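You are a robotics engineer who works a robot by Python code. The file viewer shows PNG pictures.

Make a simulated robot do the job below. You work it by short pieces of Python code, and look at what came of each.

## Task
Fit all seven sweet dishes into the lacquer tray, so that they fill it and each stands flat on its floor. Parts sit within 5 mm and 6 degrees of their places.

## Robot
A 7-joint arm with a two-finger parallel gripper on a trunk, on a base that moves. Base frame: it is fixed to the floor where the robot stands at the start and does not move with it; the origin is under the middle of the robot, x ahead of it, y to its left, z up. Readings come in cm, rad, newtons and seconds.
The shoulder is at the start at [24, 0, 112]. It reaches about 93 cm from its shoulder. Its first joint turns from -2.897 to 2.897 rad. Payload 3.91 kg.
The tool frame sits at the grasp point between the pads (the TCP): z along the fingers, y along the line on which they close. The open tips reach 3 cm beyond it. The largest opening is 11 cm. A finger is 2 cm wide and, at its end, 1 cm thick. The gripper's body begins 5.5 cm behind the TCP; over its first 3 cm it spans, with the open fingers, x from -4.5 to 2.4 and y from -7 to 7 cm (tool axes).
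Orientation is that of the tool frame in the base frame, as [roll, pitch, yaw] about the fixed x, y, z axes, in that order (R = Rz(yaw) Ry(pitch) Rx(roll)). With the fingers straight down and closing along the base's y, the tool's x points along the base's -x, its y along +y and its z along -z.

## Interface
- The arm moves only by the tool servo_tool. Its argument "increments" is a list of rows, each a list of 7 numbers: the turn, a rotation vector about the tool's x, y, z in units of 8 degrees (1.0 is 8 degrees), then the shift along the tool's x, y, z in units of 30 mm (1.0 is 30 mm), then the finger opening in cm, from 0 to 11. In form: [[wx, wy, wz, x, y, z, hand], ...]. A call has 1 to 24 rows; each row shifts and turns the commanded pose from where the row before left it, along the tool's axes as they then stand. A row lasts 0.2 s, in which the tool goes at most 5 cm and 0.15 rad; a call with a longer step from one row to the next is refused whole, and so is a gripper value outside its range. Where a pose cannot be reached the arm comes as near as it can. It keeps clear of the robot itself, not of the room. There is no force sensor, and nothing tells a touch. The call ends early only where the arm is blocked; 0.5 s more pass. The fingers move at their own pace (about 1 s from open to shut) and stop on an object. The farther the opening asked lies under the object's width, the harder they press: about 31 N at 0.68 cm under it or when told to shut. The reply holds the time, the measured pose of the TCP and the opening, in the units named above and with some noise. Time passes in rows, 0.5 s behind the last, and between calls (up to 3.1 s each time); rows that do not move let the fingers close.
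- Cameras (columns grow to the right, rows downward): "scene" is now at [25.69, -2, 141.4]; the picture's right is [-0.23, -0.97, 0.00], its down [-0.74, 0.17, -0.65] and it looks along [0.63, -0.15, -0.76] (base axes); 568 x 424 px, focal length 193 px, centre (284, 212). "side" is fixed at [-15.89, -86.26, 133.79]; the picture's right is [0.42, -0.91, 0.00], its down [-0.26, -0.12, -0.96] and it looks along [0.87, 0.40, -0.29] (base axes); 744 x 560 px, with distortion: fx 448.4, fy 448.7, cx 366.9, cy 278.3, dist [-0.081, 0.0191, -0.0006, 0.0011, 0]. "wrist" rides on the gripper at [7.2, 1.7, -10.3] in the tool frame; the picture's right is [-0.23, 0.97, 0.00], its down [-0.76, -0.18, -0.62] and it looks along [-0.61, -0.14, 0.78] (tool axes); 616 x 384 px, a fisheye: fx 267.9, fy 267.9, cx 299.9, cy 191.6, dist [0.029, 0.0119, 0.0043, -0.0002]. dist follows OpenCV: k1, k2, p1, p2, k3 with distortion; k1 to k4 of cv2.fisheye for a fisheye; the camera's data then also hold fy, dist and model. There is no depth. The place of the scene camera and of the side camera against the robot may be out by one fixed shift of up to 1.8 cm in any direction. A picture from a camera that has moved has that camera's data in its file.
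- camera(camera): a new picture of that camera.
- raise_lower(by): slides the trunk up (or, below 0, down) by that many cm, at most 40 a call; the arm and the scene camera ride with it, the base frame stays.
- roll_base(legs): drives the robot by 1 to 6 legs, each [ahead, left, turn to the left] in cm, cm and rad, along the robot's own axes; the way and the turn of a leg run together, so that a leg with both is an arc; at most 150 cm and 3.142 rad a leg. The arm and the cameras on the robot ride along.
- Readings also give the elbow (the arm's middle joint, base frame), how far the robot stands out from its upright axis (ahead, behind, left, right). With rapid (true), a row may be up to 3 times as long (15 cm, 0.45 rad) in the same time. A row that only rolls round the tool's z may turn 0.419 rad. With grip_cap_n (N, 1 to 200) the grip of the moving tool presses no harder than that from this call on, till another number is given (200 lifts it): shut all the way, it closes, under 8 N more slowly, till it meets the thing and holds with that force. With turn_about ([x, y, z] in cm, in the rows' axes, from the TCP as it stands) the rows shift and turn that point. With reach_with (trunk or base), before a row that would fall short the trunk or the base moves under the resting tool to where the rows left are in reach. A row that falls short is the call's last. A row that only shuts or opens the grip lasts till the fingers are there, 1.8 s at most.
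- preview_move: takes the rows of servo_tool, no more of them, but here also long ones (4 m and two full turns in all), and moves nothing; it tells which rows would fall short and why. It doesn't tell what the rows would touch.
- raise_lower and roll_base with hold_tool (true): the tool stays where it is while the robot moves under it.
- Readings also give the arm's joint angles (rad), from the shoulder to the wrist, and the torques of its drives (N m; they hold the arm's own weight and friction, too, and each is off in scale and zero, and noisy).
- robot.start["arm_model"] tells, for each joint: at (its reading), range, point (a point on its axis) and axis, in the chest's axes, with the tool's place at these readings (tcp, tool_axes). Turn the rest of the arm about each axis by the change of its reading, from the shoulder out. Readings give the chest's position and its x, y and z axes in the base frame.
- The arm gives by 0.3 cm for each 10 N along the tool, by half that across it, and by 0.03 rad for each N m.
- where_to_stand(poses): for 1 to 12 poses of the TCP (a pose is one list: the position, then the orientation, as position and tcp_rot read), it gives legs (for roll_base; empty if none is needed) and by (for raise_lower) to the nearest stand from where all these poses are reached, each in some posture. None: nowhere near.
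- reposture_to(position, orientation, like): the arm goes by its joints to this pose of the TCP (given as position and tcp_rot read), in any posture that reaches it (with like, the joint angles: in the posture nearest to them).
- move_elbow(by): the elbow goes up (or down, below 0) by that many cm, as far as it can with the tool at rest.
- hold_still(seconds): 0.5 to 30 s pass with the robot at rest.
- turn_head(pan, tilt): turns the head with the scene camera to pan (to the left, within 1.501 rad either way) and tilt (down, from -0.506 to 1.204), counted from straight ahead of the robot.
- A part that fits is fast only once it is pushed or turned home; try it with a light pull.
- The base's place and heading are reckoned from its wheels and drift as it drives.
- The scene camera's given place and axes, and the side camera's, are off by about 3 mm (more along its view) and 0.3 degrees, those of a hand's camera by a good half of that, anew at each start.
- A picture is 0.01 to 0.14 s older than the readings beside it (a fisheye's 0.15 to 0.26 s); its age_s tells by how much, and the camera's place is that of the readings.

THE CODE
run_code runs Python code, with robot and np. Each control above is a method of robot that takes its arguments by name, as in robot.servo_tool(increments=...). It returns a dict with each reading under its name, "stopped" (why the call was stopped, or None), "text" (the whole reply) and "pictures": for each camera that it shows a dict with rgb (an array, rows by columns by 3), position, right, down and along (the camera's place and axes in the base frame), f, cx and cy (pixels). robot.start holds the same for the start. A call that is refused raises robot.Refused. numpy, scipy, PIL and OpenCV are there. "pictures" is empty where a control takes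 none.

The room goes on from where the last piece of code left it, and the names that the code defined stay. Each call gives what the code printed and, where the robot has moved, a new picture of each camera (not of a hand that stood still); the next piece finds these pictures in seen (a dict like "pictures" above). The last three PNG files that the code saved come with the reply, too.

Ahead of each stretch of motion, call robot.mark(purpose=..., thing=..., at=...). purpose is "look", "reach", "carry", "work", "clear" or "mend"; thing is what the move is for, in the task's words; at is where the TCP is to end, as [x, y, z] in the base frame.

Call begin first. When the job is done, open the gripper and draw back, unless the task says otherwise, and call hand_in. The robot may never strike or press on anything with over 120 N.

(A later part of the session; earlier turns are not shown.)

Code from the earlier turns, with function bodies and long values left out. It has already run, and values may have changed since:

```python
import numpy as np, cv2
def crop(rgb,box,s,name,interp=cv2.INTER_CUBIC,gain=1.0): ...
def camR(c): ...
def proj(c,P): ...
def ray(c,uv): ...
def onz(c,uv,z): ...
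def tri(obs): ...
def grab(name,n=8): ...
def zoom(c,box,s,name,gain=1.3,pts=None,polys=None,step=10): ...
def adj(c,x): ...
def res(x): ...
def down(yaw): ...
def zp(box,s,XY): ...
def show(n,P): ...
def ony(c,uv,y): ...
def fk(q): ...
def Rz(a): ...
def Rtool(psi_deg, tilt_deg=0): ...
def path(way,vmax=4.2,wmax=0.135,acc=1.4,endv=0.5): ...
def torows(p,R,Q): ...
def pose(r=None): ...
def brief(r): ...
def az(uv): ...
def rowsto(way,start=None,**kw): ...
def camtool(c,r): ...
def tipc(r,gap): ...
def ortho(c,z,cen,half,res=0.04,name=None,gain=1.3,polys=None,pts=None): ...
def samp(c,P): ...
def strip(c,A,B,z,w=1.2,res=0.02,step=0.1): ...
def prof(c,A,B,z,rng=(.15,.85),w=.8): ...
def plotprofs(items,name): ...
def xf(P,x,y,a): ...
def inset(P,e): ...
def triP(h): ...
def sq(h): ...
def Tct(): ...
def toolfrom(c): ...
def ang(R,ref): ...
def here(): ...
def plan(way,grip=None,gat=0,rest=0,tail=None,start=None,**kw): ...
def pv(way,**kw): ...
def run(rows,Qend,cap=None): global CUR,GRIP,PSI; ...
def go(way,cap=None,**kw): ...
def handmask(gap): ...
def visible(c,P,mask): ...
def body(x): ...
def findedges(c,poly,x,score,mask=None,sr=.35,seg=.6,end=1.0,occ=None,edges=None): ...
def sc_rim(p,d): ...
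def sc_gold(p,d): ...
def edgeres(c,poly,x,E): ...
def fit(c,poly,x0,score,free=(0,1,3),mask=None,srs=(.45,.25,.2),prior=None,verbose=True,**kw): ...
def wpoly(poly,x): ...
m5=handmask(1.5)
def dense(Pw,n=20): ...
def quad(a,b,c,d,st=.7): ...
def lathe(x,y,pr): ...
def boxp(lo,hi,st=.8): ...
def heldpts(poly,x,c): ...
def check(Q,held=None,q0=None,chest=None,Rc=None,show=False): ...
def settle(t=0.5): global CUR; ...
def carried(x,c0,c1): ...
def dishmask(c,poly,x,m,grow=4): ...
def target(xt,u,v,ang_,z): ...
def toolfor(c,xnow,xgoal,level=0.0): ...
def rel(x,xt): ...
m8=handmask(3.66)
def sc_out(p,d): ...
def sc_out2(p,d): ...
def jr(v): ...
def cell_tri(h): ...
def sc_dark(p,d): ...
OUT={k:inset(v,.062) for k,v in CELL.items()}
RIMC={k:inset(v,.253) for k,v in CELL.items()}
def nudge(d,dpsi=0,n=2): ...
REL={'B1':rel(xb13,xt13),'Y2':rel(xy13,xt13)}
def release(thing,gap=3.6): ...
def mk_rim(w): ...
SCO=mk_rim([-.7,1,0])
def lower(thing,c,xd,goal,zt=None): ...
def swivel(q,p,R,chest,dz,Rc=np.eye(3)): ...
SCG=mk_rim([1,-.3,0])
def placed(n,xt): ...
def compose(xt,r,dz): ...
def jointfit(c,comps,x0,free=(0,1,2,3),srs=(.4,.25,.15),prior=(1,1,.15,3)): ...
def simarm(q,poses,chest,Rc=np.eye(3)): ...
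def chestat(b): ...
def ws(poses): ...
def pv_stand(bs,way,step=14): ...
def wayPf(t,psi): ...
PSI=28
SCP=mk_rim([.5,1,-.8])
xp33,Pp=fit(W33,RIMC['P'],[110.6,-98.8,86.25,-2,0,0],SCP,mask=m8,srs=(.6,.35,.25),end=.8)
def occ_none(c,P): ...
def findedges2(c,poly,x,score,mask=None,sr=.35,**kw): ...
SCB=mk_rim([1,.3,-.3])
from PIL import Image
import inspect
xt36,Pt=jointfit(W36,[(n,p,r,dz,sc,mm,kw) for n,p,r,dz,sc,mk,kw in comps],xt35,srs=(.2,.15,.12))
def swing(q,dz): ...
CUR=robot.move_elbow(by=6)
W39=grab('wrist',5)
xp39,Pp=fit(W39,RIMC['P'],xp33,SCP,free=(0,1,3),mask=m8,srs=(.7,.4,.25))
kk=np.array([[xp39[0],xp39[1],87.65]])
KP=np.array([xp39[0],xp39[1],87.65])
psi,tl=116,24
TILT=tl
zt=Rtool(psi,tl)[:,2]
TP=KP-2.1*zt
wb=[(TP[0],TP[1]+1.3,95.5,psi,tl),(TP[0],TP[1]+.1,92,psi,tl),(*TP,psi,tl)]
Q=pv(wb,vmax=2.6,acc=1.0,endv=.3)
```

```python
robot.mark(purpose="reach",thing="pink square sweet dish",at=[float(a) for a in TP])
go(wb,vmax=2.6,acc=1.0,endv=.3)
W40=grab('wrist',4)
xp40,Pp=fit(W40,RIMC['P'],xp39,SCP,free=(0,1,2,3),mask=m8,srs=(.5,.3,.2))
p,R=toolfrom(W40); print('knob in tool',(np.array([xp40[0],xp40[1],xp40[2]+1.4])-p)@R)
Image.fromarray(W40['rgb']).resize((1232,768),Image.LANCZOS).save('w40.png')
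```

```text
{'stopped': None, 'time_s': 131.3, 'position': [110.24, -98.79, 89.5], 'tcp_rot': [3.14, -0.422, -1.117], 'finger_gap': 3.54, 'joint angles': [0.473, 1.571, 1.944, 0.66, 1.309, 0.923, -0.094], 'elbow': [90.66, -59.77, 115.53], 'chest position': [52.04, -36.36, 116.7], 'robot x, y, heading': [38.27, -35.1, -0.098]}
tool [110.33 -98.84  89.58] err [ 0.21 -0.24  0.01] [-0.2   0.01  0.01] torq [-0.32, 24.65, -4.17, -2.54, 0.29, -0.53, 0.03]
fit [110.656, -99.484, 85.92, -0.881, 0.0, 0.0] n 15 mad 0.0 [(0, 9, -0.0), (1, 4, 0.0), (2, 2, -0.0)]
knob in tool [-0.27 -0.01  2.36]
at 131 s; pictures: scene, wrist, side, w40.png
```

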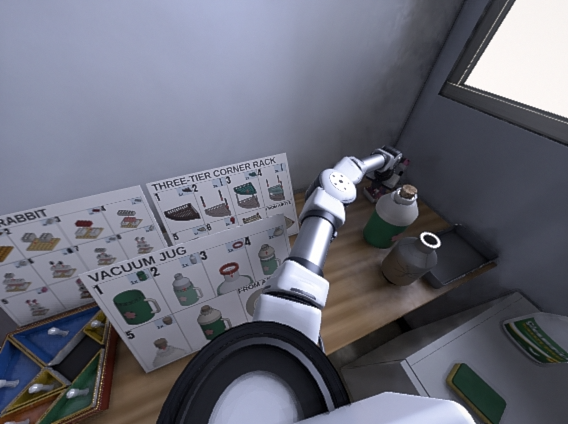

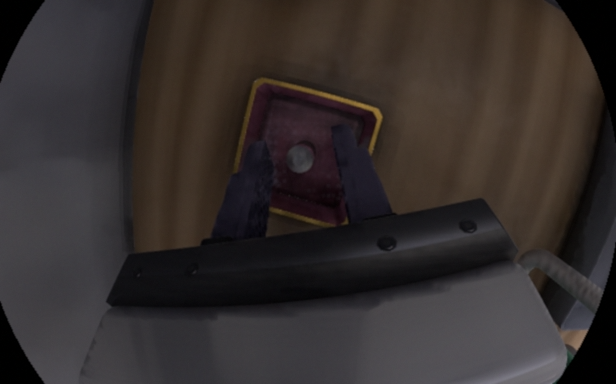

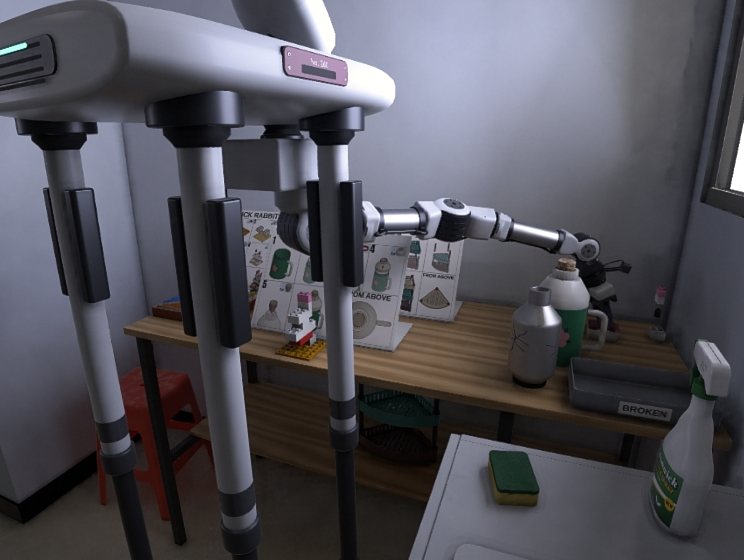

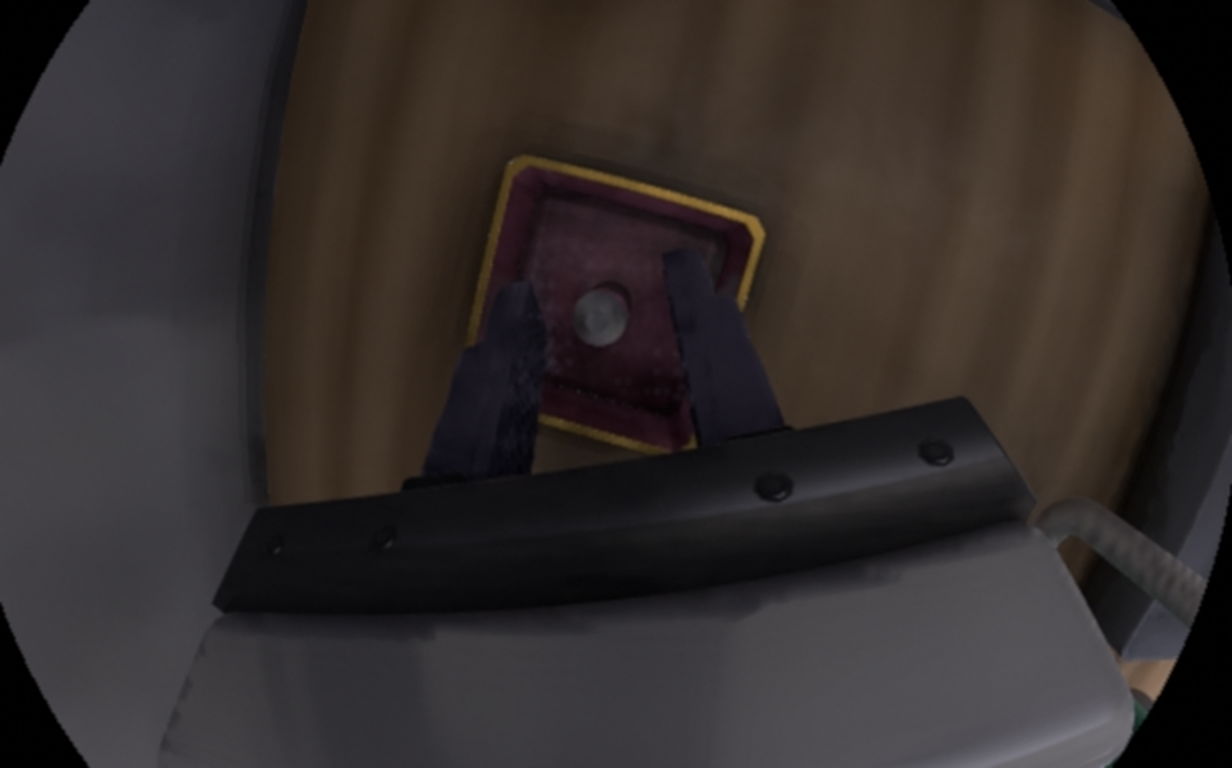

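```python
p,R=here()
run([[0,0,0,0,0,0,0]],np.array([*p,PSI,TILT]))
W41=grab('wrist',6)
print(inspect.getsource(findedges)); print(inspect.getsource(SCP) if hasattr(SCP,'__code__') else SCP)
xp41,Pp=fit(W41,RIMC['P'],xp39,SCP,free=(0,1,2,3),mask=m5,srs=(.5,.3,.2))
p,R=toolfrom(W41); print('knob in tool',(np.array([xp41[0],xp41[1],xp41[2]+1.4])-p)@R)
ortho(W41,xp41[2],xp41[:2],7,.018,'o41.png',polys=[wpoly(RIMC['P'],xp41)],pts=Pp,gain=2.0)
```

```text
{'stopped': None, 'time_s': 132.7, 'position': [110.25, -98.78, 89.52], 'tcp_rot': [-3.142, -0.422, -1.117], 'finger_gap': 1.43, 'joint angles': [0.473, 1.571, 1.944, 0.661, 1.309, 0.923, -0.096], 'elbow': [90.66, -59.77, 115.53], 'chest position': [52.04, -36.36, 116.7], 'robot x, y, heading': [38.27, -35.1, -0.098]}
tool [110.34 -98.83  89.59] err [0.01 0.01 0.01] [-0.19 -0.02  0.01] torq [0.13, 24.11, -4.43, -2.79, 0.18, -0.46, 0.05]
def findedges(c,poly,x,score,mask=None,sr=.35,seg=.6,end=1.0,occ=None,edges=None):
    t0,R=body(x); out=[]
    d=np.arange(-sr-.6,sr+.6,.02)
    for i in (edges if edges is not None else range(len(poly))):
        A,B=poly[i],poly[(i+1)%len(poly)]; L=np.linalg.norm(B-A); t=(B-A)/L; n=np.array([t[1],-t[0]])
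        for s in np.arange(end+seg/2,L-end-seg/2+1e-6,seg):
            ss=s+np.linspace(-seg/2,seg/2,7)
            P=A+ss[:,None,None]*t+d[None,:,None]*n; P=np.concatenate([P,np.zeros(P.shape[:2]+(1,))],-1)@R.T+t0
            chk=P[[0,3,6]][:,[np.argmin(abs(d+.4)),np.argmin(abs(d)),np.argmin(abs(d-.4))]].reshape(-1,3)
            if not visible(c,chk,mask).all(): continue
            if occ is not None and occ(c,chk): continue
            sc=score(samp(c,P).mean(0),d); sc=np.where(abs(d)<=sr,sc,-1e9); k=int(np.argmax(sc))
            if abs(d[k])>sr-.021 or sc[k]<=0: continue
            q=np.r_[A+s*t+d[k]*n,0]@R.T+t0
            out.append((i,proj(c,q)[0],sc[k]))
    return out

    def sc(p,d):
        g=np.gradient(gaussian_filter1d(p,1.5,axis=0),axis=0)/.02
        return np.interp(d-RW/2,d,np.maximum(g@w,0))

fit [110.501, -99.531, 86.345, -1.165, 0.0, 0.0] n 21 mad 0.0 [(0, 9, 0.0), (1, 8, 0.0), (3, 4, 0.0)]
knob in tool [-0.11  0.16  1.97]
at 133 s; pictures: scene, wrist, side, o41.png
```

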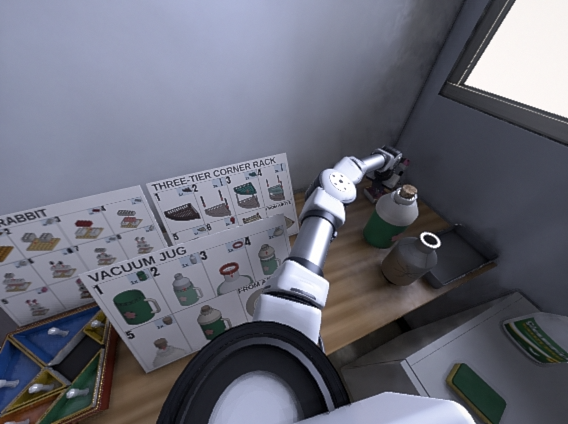

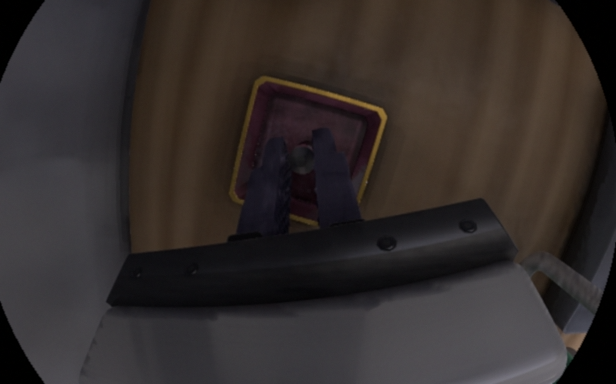

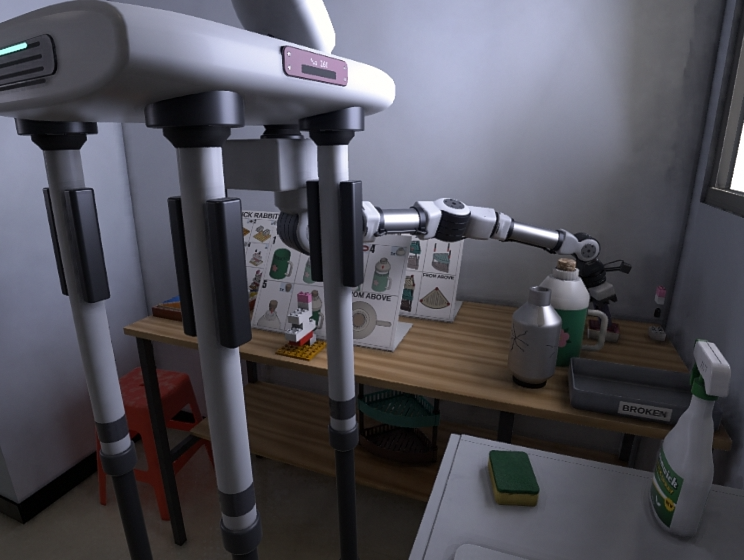

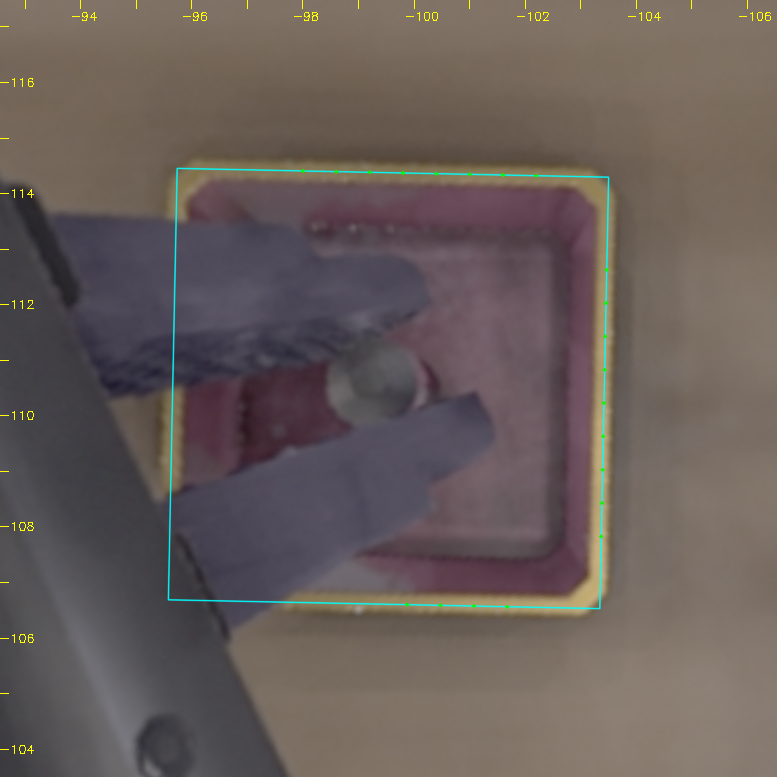

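```python
xp41b,_=fit(W41,RIMC['P'],[110.5,-99.5,86.25,-1.1,0,0],SCP,free=(0,1,3),mask=m5,srs=(.3,.2))
ZP=toolfrom(W41)[0][2]
held=heldpts(OUT['P'],xp41b,W41)
gl=target(xt36,0,-5.85,-45,87.04); print(gl)
Tg=np.array(toolfor(W41,xp41b,gl)); print('tool at place',Tg)
ps=Tg[3]; p,_=here()
wc1=[(p[0],p[1]+.3,93,116,24),(110,-93,103,115,24),(107.5,-81,113,111,24),(103,-64,119.5,104,24),(99.5,-46,120.5,97,24)]
wc2=[(96.5,-27,120.5,90,24),(92.5,-7,120,83,24),(86,5,109,78,24),(Tg[0]+.1,Tg[1],98,ps,24),(Tg[0],Tg[1],Tg[2]+3.4,ps,24)]
Q=pv(wc1+wc2+[tuple(Tg)],vmax=4.8); o=check(Q,held,show=True)
Q=pv(wc1,vmax=4.8)
```

```text
fit [110.518, -99.541, 86.25, -1.306, 0.0, 0.0] n 22 mad 0.003 [(0, 9, 0.0), (1, 9, 0.016), (3, 4, 0.041)]
[ 83.83   6.74  87.04 -41.46   0.     0.  ]
tool at place [84.15  7.39 90.38 75.86 24.  ]
34 rows; every row is in reach
0 [110.34 -98.78  90.77 116.01  24.1 ] [ 0.47  1.59  1.94  0.66  1.3   0.94 -0.09] [ 90.53 -59.54 115.97] 0.0
3 [110.12 -94.6  100.92 115.33  24.  ] [ 0.28  1.79  1.9   0.98  1.28  1.02 -0.19] [ 93.62 -53.5  123.49] 0.0
6 [108.36 -84.61 110.75 112.32  24.  ] [-0.05  2.    1.76  1.38  1.2   1.07 -0.21] [ 94.79 -42.29 131.12] 0.0
9 [105.2  -72.4  117.24 107.52  24.  ] [-0.45  2.05  1.47  1.71  1.14  1.18 -0.13] [ 93.08 -29.66 133.54] 0.0
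12 [101.91 -58.92 119.95 101.99  24.  ] [-0.83  1.92  1.2   1.96  1.09  1.34  0.03] [ 88.97 -17.42 130.28] 0.0
15 [ 99.32 -44.97 120.5   96.61  24.  ] [-1.17  1.76  1.04  2.07  0.99  1.53  0.3 ] [ 81.34  -7.99 125.26] 0.0
18 [ 97.15 -30.92 120.5   91.41  24.  ] [-1.43  1.61  0.96  2.03  0.94  1.77  0.65] [ 73.13  -3.09 120.23] 0.0
21 [ 94.78 -16.91 120.38  86.52  24.  ] [-1.64  1.58  0.97  1.84  0.94  1.98  1.07] [ 66.    -1.46 119.12] 0.0
24 [ 91.05  -3.46 118.83  81.66  24.  ] [-1.85  1.79  1.25  1.57  0.9   1.96  1.68] [ 58.86  -2.43 125.7 ] 0.0
27 [ 85.98   5.03 108.92  77.98  24.  ] [-1.95  1.73  1.47  1.49  1.04  1.9   2.05] [ 55.38  -2.32 122.94] 0.0
30 [84.19  7.39 96.17 75.86 24.  ] [-1.97  1.62  1.67  1.47  1.18  1.73  2.21] [ 54.68  -1.93 118.13] 0.0
33 [84.15  7.39 90.38 75.86 24.  ] [-1.96  1.55  1.74  1.45  1.24  1.66  2.24] [ 55.04  -1.86 115.28] 0.0
34 rows, clearances [(('dish', 'card1'), (1.2, 25)), (('hand', 'bricks'), (4.1, 0)), (('hand', 'jug'), (4.5, 0)), (('arm', 'jug'), (4.6, 0)), (('dish', 'bricks'), (6.1, 0)), (('arm', 'card1'), (6.2, 0)), (('hand', 'card1'), (6.4, 25)), (('dish', 'jug'), (7.3, 5)), (('hand', 'wall'), (7.7, 3))]
end q [-1.96  1.55  1.74  1.45  1.24  1.66  2.24] elbow [ 55.04  -1.86 115.28] max e 0.0001 q range [-1.97  1.55  0.95  0.66  0.9   0.94 -0.22] [0.47 2.05 1.94 2.07 1.3  1.99 2.24]
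18 rows; every row is in reach
at 133 s; pictures: scene, wrist, side
```

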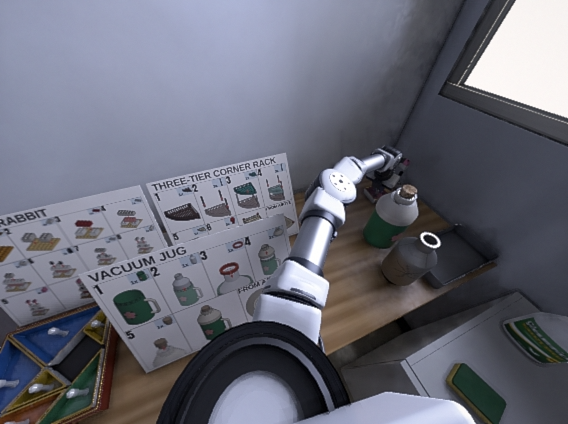

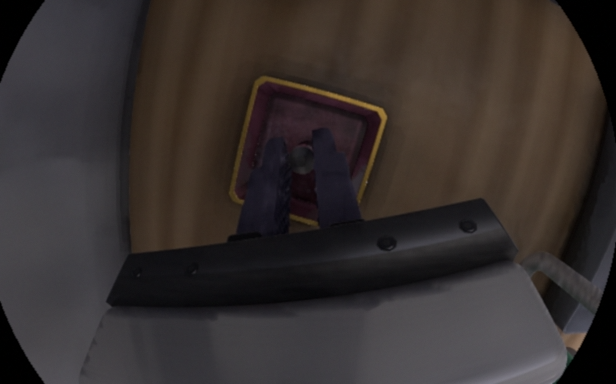

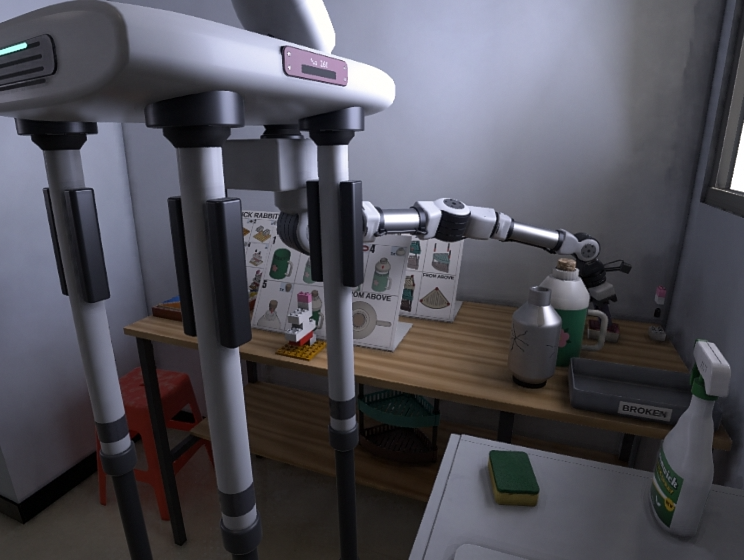

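```python
wc1=[(p[0],p[1]+.3,93,116,24),(110,-93,103,115,24),(107.5,-81,113,111,24),(103,-64,119.5,104,24),(99.5,-46,120.5,97,24),(96.5,-27,120.5,90,24)]
Q=pv(wc1,vmax=4.7,endv=.8); o=check(Q,held)
assert len(Q)<=24
robot.mark(purpose="carry",thing="pink square sweet dish",at=[float(a) for a in Tg[:3]])
go(wc1,vmax=4.7,endv=.8)
W42=grab('wrist',3)
xp42c=carried(xp41b,W41,W42); print(xp42c)
xp42,Pp=fit(W42,RIMC['P'],xp42c,SCP,free=(0,1,3),mask=m5,srs=(.5,.3,.2))
wc2=[(92.5,-7,120.3,83,24),(88.5,3,116.5,79.5,24),(85.3,6.8,108,77,24),(Tg[0]+.1,Tg[1],98,ps,24),(Tg[0],Tg[1],Tg[2]+3.4,ps,24)]
Q=pv(wc2+[tuple(Tg)],vmax=4.5); o=check(Q,held,show=True)
```

```text
22 rows; every row is in reach
22 rows, clearances [(('hand', 'bricks'), (4.1, 0)), (('hand', 'jug'), (4.5, 0)), (('dish', 'card1'), (4.5, 21)), (('arm', 'jug'), (4.6, 0)), (('dish', 'bricks'), (6.1, 0)), (('arm', 'card1'), (6.2, 0)), (('dish', 'jug'), (7.3, 5)), (('hand', 'card1'), (7.5, 21)), (('hand', 'wall'), (7.7, 3))]
end q [-1.51  1.61  0.96  1.99  0.93  1.82  0.77] elbow [ 70.57  -2.34 120.01] max e 0.0001 q range [-1.51  1.59  0.95  0.66  0.93  0.94 -0.22] [0.47 2.05 1.94 2.08 1.3  1.82 0.77]
{'stopped': None, 'time_s': 137.5, 'position': [96.27, -26.93, 120.52], 'tcp_rot': [-3.14, -0.42, -1.566], 'finger_gap': 1.43, 'joint angles': [-1.567, 1.688, 1.011, 1.988, 0.871, 1.751, 0.826], 'elbow': [68.52, -2.14, 122.48], 'chest position': [52.13, -36.27, 116.32], 'robot x, y, heading': [38.26, -35.1, -0.098]}
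tool [ 96.25 -26.98 120.45] err [-0.25  0.02 -0.05] [ 0.06 -0.03  0.26] torq [0.19, 13.42, -6.95, -2.76, -0.17, -0.32, 0.01]
[ 96.11 -27.69 117.1  -27.06   0.24  -0.09]
fit [96.137, -27.683, 117.1, -27.13, 0.242, -0.091] n 22 mad 0.001 [(0, 9, 0.0), (1, 9, -0.0), (3, 4, -0.001)]
17 rows; every row is in reach
0 [ 96.16 -25.85 120.45  89.84  23.95] [-1.58  1.69  1.01  1.98  0.87  1.76  0.86] [ 68.14  -2.09 122.36] 0.0
3 [ 94.58 -15.52 120.4   86.06  23.99] [-1.7   1.67  1.04  1.8   0.89  1.92  1.17] [ 64.    -1.51 121.66] 0.0
6 [ 91.24  -3.05 119.63  81.69  24.  ] [-1.84  1.81  1.24  1.54  0.89  1.98  1.68] [ 59.39  -2.44 125.82] 0.0
9 [ 86.43   5.71 112.12  77.91  24.  ] [-1.93  1.79  1.44  1.42  1.    1.95  2.06] [ 56.52  -2.44 124.49] 0.0
12 [84.32  7.37 99.55 75.9  24.  ] [-1.97  1.69  1.65  1.47  1.11  1.76  2.2 ] [ 54.76  -2.03 120.24] 0.0
15 [84.15  7.39 91.32 75.86 24.  ] [-1.96  1.59  1.75  1.46  1.2   1.65  2.24] [ 55.    -1.76 116.26] 0.0
16 [84.15  7.39 90.38 75.86 24.  ] [-1.96  1.57  1.76  1.46  1.22  1.64  2.24] [ 55.09  -1.75 115.78] 0.0
17 rows, clearances [(('dish', 'card1'), (2.8, 7)), (('hand', 'card1'), (7.1, 5))]
end q [-1.96  1.57  1.76  1.46  1.22  1.64  2.24] elbow [ 55.09  -1.75 115.78] max e 0.0 q range [-1.97  1.57  1.01  1.42  0.86  1.64  0.86] [-1.58  1.81  1.76  1.98  1.22  2.    2.24]
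at 138 s; pictures: scene, wrist, side
```

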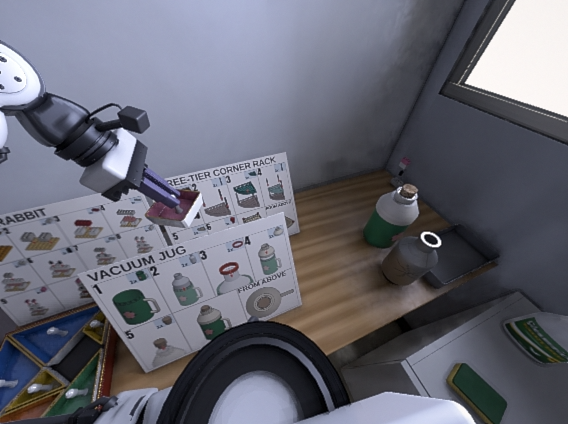

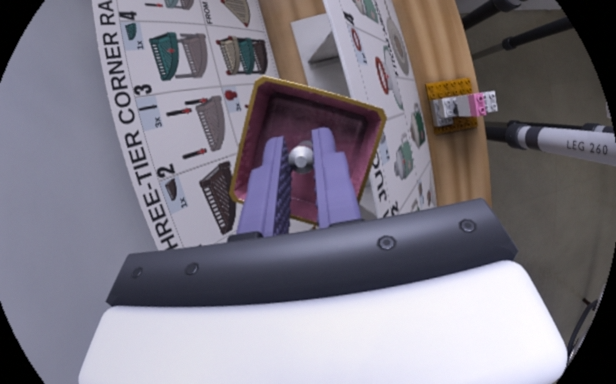

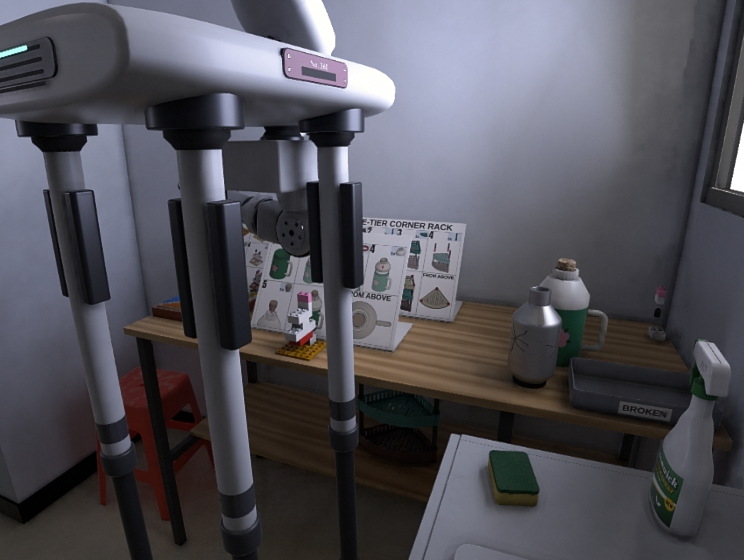

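```python
for wc2 in ([(91,-10,120,84,24),(86.3,1,116,80,24),(84.6,6.2,108,77,24),(Tg[0],Tg[1],98,ps,24),(Tg[0],Tg[1],Tg[2]+3.4,ps,24)],
            [(89,-12,120,85,24),(84.5,-1,115.5,80,24),(84,5.6,107,77,24),(Tg[0],Tg[1],98,ps,24),(Tg[0],Tg[1],Tg[2]+3.4,ps,24)]):
    Q=pv(wc2+[tuple(Tg)],vmax=4.5); o=check(Q,held)
```

```text
16 rows; every row is in reach
16 rows, clearances [(('dish', 'card1'), (2.2, 6)), (('hand', 'card1'), (6.2, 6))]
end q [-1.96  1.56  1.74  1.46  1.24  1.66  2.24] elbow [ 54.98  -1.79 115.16] max e 0.0 q range [-1.98  1.56  1.01  1.46  0.86  1.66  0.85] [-1.59  1.77  1.74  1.98  1.24  1.99  2.24]
16 rows; every row is in reach
16 rows, clearances [(('dish', 'card1'), (2.0, 6)), (('hand', 'card1'), (5.0, 6))]
end q [-1.96  1.54  1.73  1.46  1.25  1.67  2.23] elbow [ 54.93  -1.81 114.8 ] max e 0.0 q range [-2.02  1.54  1.    1.46  0.84  1.67  0.85] [-1.59  1.74  1.73  1.99  1.25  1.99  2.23]
at 138 s; pictures: scene, wrist, side
```

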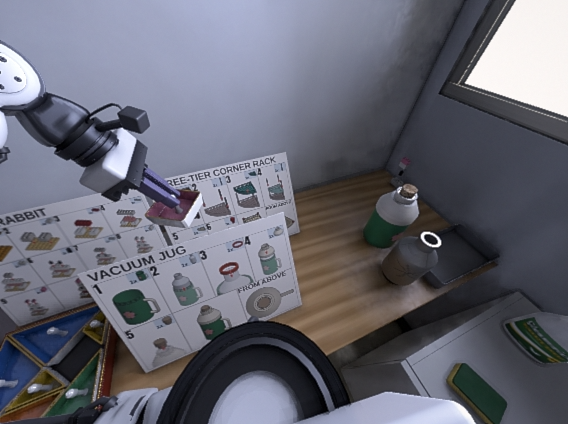

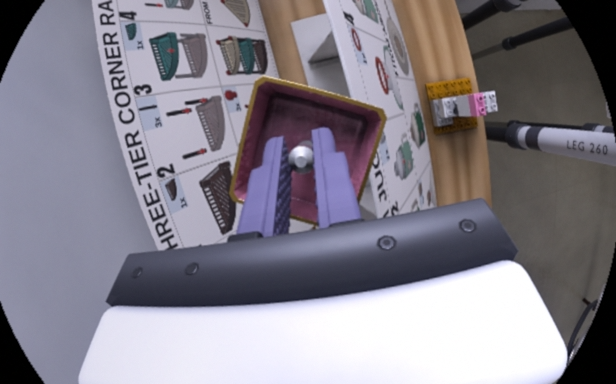

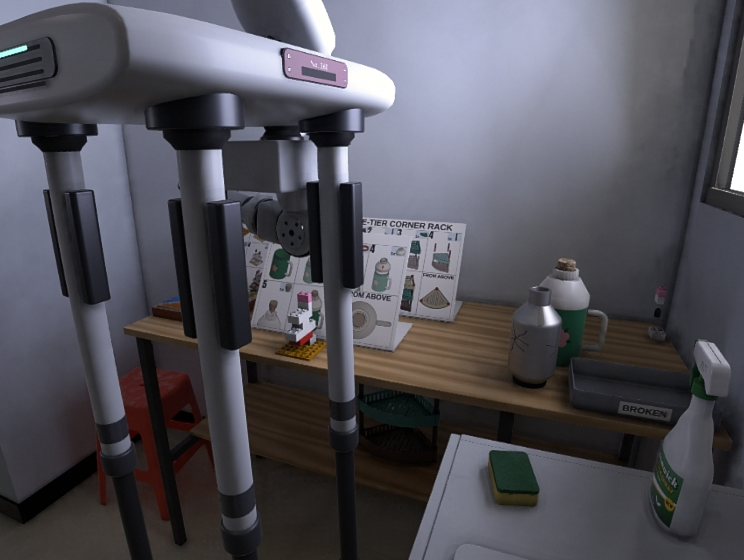

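```python
wc2=[(91.5,-10,120.5,84,24),(87.3,2.5,118.6,80,24),(85,7.0,110,77,24),(Tg[0],Tg[1],98,ps,24),(Tg[0],Tg[1],Tg[2]+3.4,ps,24)]
rows,Q,(p,R)=plan(wc2,vmax=4.3)
t=robot.preview_move(increments=rows)['text']; print(len(rows),t); o=check(Q,held)
if 'every row is in reach' in t:
    robot.mark(purpose="carry",thing="pink square sweet dish",at=[float(a) for a in Tg[:3]])
    go(wc2,vmax=4.3)
    W43=settle()
    Image.fromarray(W43['rgb']).resize((1232,768),Image.LANCZOS).save('w43.png')
```

```text
17 every row is in reach
17 rows, clearances [(('dish', 'card1'), (3.7, 7)), (('hand', 'card1'), (7.2, 2))]
end q [-1.96  1.66  1.77  1.47  1.13  1.65  2.25] elbow [ 55.05  -1.84 118.77] max e 0.0 q range [-1.97  1.66  1.01  1.4   0.84  1.65  0.85] [-1.58  1.89  1.77  1.98  1.13  1.98  2.25]
{'stopped': None, 'time_s': 141.3, 'position': [84.25, 7.57, 93.75], 'tcp_rot': [-3.137, -0.417, -1.822], 'finger_gap': 1.43, 'joint angles': [-1.955, 1.637, 1.747, 1.457, 1.154, 1.665, 2.248], 'elbow': [55.17, -1.96, 118.21], 'chest position': [52.13, -36.31, 116.44], 'robot x, y, heading': [38.27, -35.1, -0.098]}
tool [84.36  7.46 93.81] err [0.21 0.07 0.02] [-0.07 -0.16 -0.2 ] torq [0.14, 18.32, -7.98, -0.78, -0.24, 0.3, 0.06]
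settled 141.8 [84.37  7.45 93.82] [75.65 24.04] 1.43
at 142 s; pictures: scene, wrist, side, w43.png
```

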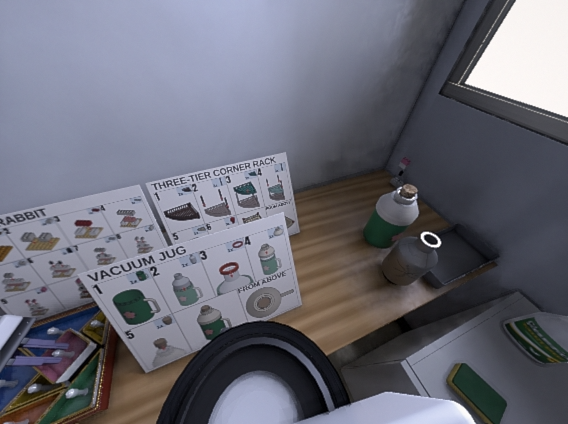

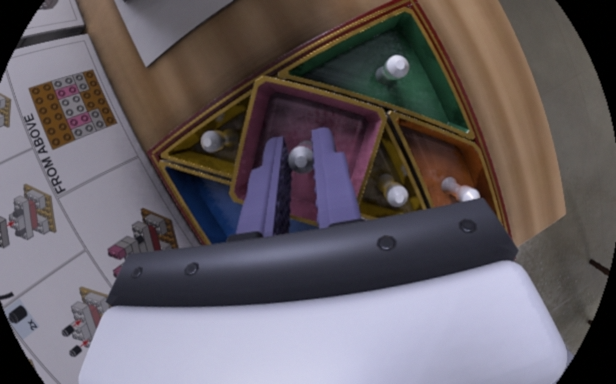

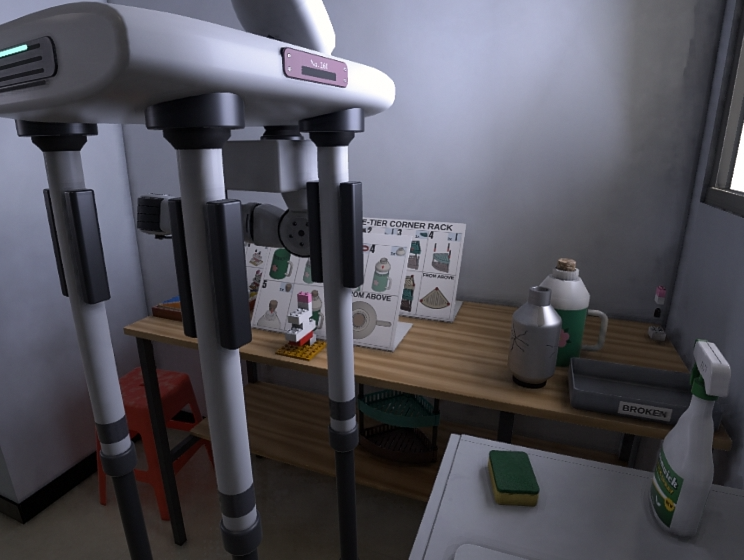

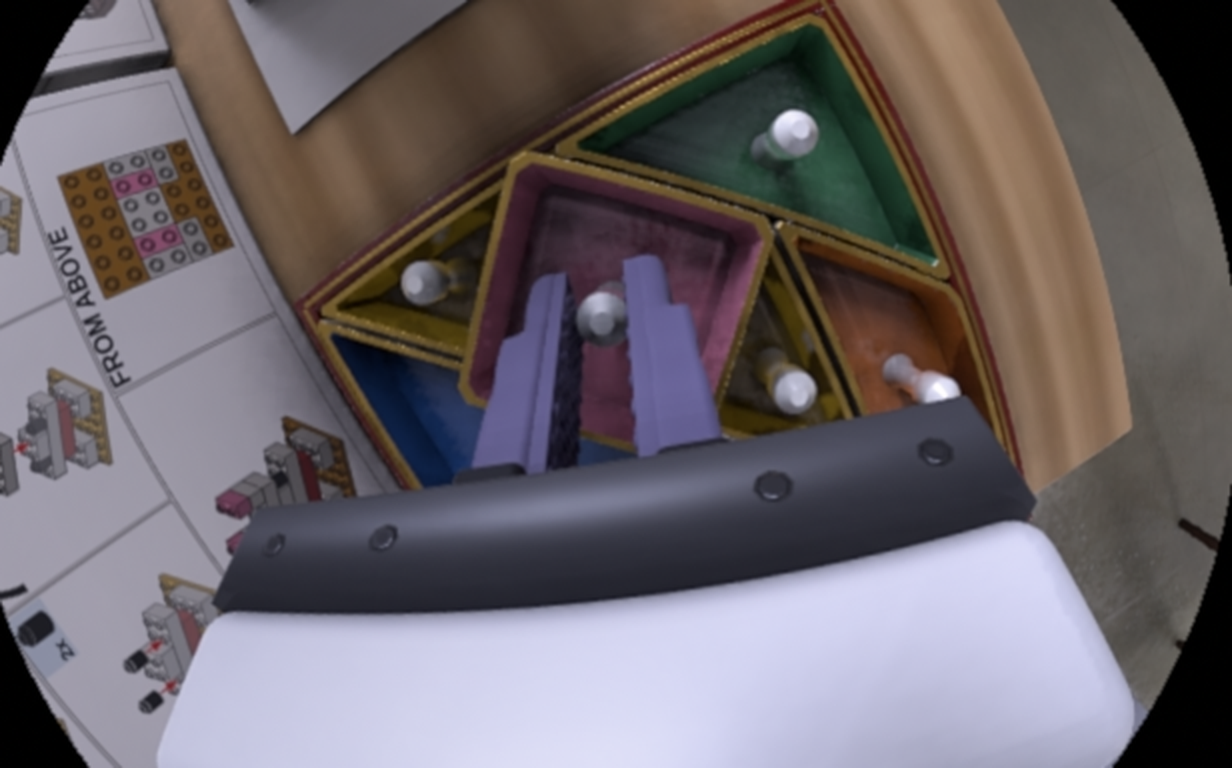

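```python
xp43c=carried(xp41b,W41,W43); print('carried',xp43c)
xp43,Pp=fit(W43,RIMC['P'],xp43c,SCP,free=(0,1,3),mask=m5,srs=(.3,.2))
xp43z,_=fit(W43,RIMC['P'],xp43c,SCP,free=(0,1,2,3),mask=m5,srs=(.3,.2))
m43=dishmask(W43,OUT['P'],xp43,m5,3)
cm=[('B1',RIMC['B'],REL['B1'],.58,SCB,m43,{}),('O',RIMC['O'],REL['O'],.63,SCO,m43,{}),('G',RIMC['G'],REL['G'],.58,SCG,m43,{}),
    ('Y1',OUT['Y'],REL['Y1'],.58,sc_dark,m43,{'seg':.4}),('Y2',OUT['Y'],REL['Y2'],.58,sc_dark,m43,{'seg':.4})]
xt43,Pt=jointfit(W43,cm,xt36,srs=(.4,.25,.15))
print(rel(xp43,xt43))
polys=[wpoly(OUT[k[0]],compose(xt43,REL[k],.58)) for k in REL]
ortho(W43,xt43[2]+.58,(83.5,8),13.5,.025,'o43.png',polys=polys,pts=Pt,gain=1.6)
ortho(W43,xt43[2]+.58,(83.5,8),13.5,.025,'o43b.png',gain=1.6)
```

```text
carried [ 84.06   6.79  90.47 -41.67   0.08  -0.27]
fit [84.091, 6.792, 90.471, -41.694, 0.079, -0.269] n 21 mad 0.0 [(0, 9, -0.0), (1, 9, -0.0), (3, 3, -0.0)]
fit [84.09, 6.793, 90.477, -41.686, 0.079, -0.269] n 21 mad 0.0 [(0, 9, -0.0), (1, 9, -0.0), (3, 3, -0.0)]
joint [83.444, 12.424, 86.419, 3.428, 0.0, 0.0]
   B1 [(1, 8, -0.01), (2, 10, 0.01)]
   O [(0, 4, 0.01), (1, 9, 0.01), (2, 10, 0.01)]
   G [(0, 14, 0.03), (1, 14, 0.03), (2, 9, 0.01)]
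   Y1 [(2, 15, -0.05)]
   Y2 [(0, 14, -0.03), (2, 20, -0.03)]
[  0.31  -5.66   4.05 -45.12]
at 142 s; pictures: o43.png, o43b.png
```

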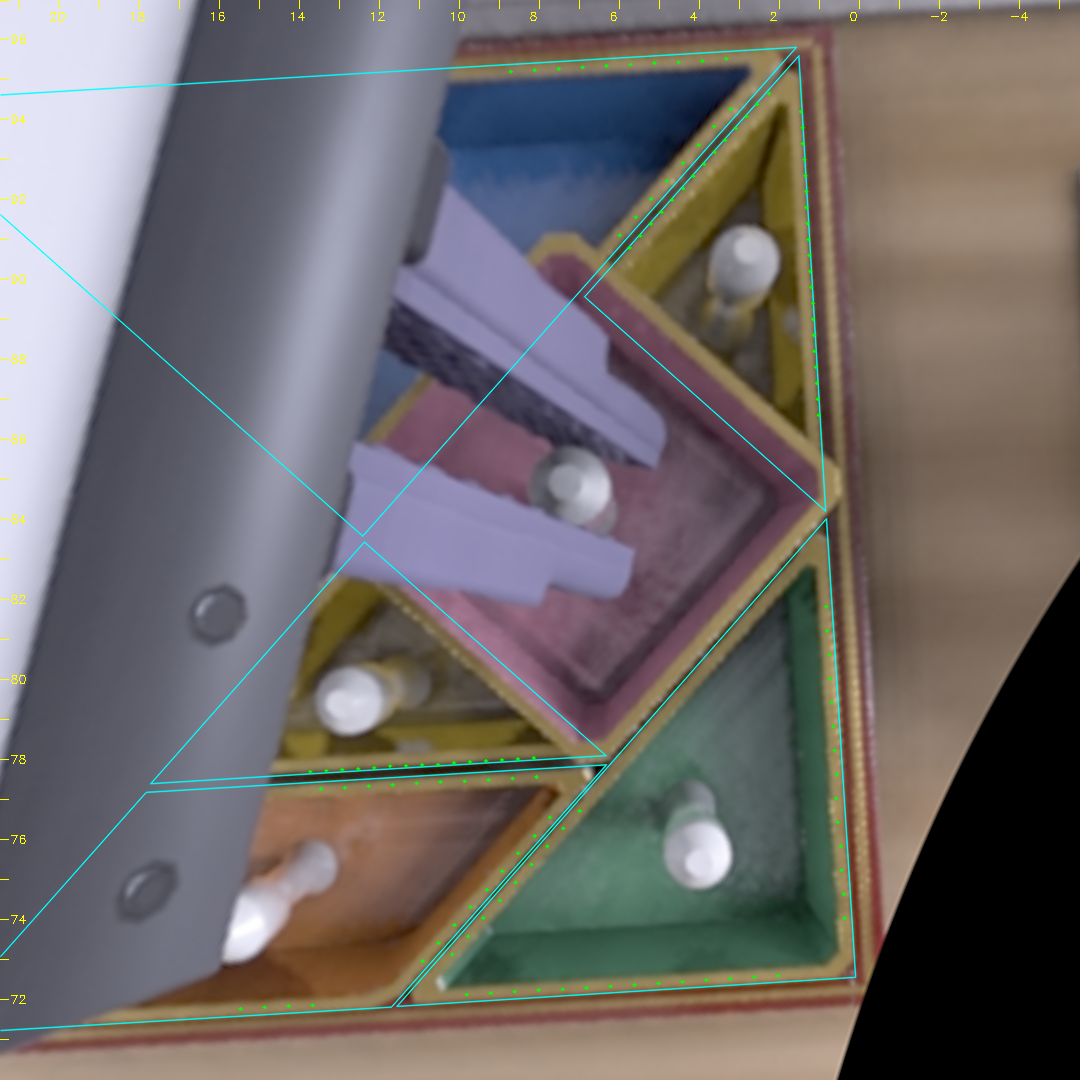

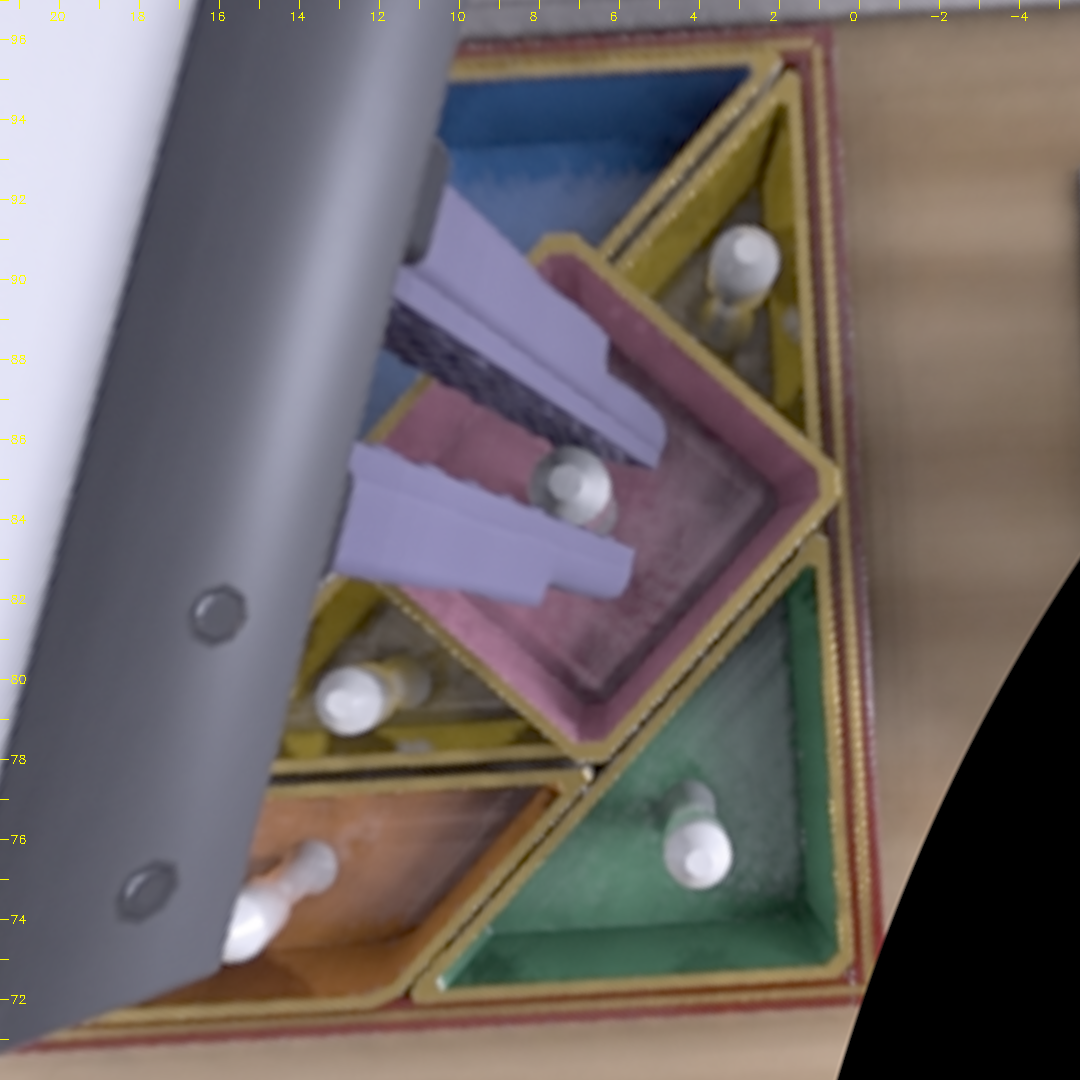

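```python
g0=target(xt43,0,-5.85,-45,87.0)
t0,R0=body(g0)
for k in ('B1','G','Y1','Y2'):
    Pk=(wpoly(OUT[k[0]],compose(xt43,REL[k],.58))-t0)@R0
    print(k,np.round(Pk[:,:2],2).tolist())
print(OUT['P'])
# the same with each neighbour's own offsets in this picture
for k,poly,sc,kw in (('G',RIMC['G'],SCG,{}),('Y2',OUT['Y'],sc_dark,{'seg':.4}),('B1',RIMC['B'],SCB,{})):
    xk,_=fit(W43,poly,compose(xt43,REL[k],.58),sc,free=(0,1),mask=m43,srs=(.2,.15),**kw); print(k,rel(xk,xt43),np.round(((wpoly(OUT[k[0]],xk)-t0)@R0)[:,:2],2).tolist())
rows,Q,_=plan([(Tg[0],Tg[1],90.35,ps,24)],vmax=1); print(robot.preview_move(increments=rows)['text'])
```

```text
B1 [[-4.03, 20.58], [-4.03, 4.24], [12.31, 4.24]]
G [[-12.26, -4.2], [-4.1, -12.29], [3.99, -4.14]]
Y1 [[-4.1, -3.95], [-4.11, 4.11], [-12.17, 4.1]]
Y2 [[12.19, 4.06], [4.13, 4.06], [4.12, -4.0]]
[[-4.07 -4.07]
 [ 4.07 -4.07]
 [ 4.07  4.07]
 [-4.07  4.07]]
fit [76.141, 4.171, 86.999, -131.372, 0.0, 0.0] n 37 mad 0.011 [(0, 14, 0.008), (1, 14, 0.01), (2, 9, 0.031)]
G [  -7.78   -7.8     0.58 -134.8 ] [[-12.26, -4.22], [-4.11, -12.31], [3.99, -4.16]]
fit [89.739, 3.1, 86.999, 93.367, 0.0, 0.0] n 33 mad 0.009 [(0, 14, 0.007), (2, 19, 0.009)]
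Y2 [ 5.73 -9.68  0.58 89.94] [[12.13, 4.03], [4.07, 4.04], [4.06, -4.02]]
fit [91.299, 12.901, 86.999, 183.425, 0.0, 0.0] n 18 mad 0.01 [(1, 8, -0.0), (2, 10, -0.008)]
B1 [  7.87   0.01   0.58 180.  ] [[-4.03, 20.59], [-4.03, 4.25], [12.3, 4.25]]
every row is in reach
at 142 s; pictures: scene, wrist, side
```

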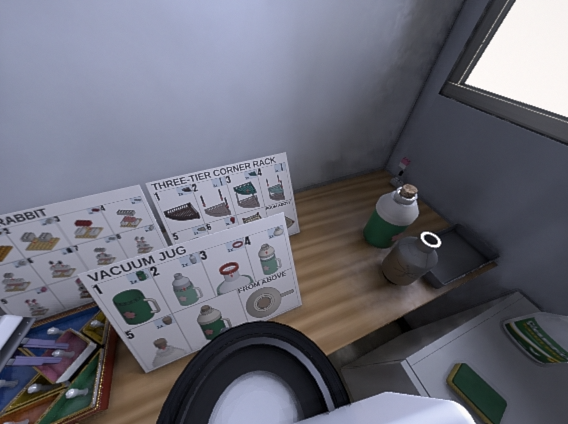

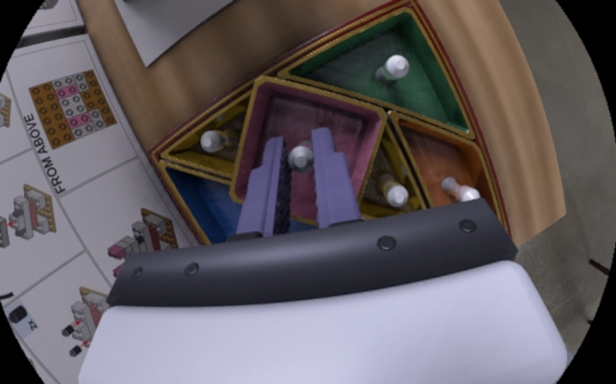

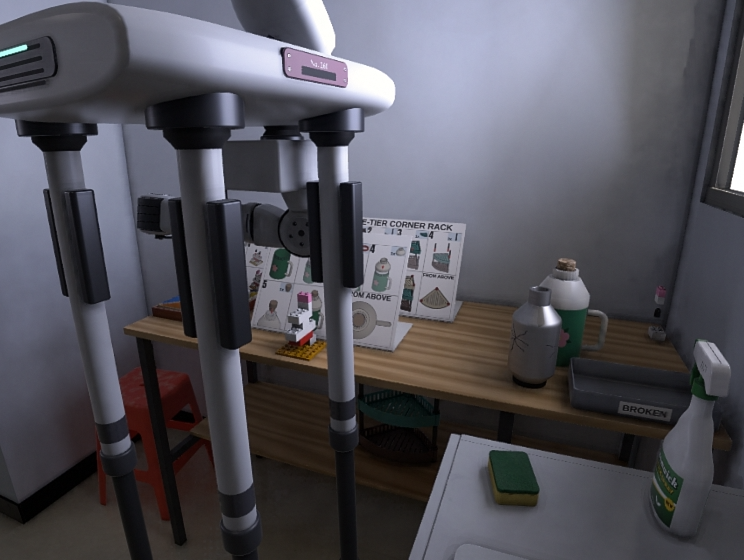

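```python
goal=g0.copy(); goal[:2]+= (R0@np.array([0,.035,0]))[:2]
W44=lower("pink square sweet dish",W43,xp43,goal,90.34)
xp44c=carried(xp43,W43,W44); print('carried',xp44c)
xp44,Pp=fit(W44,RIMC['P'],xp44c,SCP,free=(0,1,2,3),mask=m5,srs=(.15,.12))
m44=dishmask(W44,inset(OUT['P'],.1),xp44,m5,1)
xt44,Pt=jointfit(W44,[(n,p,r,dz,sc,m44,kw) for n,p,r,dz,sc,mk,kw in cm],xt43,srs=(.25,.2,.15))
print(rel(xp44,xt44))
Image.fromarray(W44['rgb']).resize((1232,768),Image.LANCZOS).save('w44.png')
ortho(W44,xt44[2]+.58,(83.5,8),13.5,.025,'o44.png',gain=1.6)
```

```text
T [84.11  7.27 90.34 75.77 24.  ]
{'stopped': None, 'time_s': 143.1, 'position': [84.11, 7.37, 90.43], 'tcp_rot': [-3.139, -0.421, -1.822], 'finger_gap': 1.43, 'joint angles': [-1.953, 1.59, 1.784, 1.454, 1.196, 1.625, 2.258], 'elbow': [55.29, -2.11, 116.56], 'chest position': [52.12, -36.32, 116.45], 'robot x, y, heading': [38.27, -35.1, -0.098]}
tool [84.16  7.3  90.44] err [0.05 0.04 0.1 ] [-0.06 -0.09 -0.01] torq [0.32, 18.6, -7.81, -0.93, -0.25, 0.36, 0.09]
settled 143.6 [84.16  7.31 90.45] [75.74 23.96] 1.43
carried [ 83.88   6.65  87.1  -41.6    0.17  -0.23]
fit [83.871, 6.645, 87.112, -41.477, 0.167, -0.234] n 22 mad 0.002 [(0, 9, 0.0), (1, 9, 0.002), (3, 4, -0.0)]
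joint [83.444, 12.494, 86.496, 3.524, 0.0, 0.0]
   B1 [(1, 10, -0.01), (2, 8, 0.01)]
   O [(0, 3, 0.01), (1, 9, 0.01), (2, 8, 0.01)]
   G [(0, 14, 0.03), (1, 10, 0.05), (2, 12, 0.01)]
   Y1 [(2, 12, -0.06)]
   Y2 [(0, 15, -0.03), (2, 23, -0.03)]
[  0.07  -5.86   0.62 -45.  ]
at 144 s; pictures: scene, wrist, side, w44.png, o44.png
```

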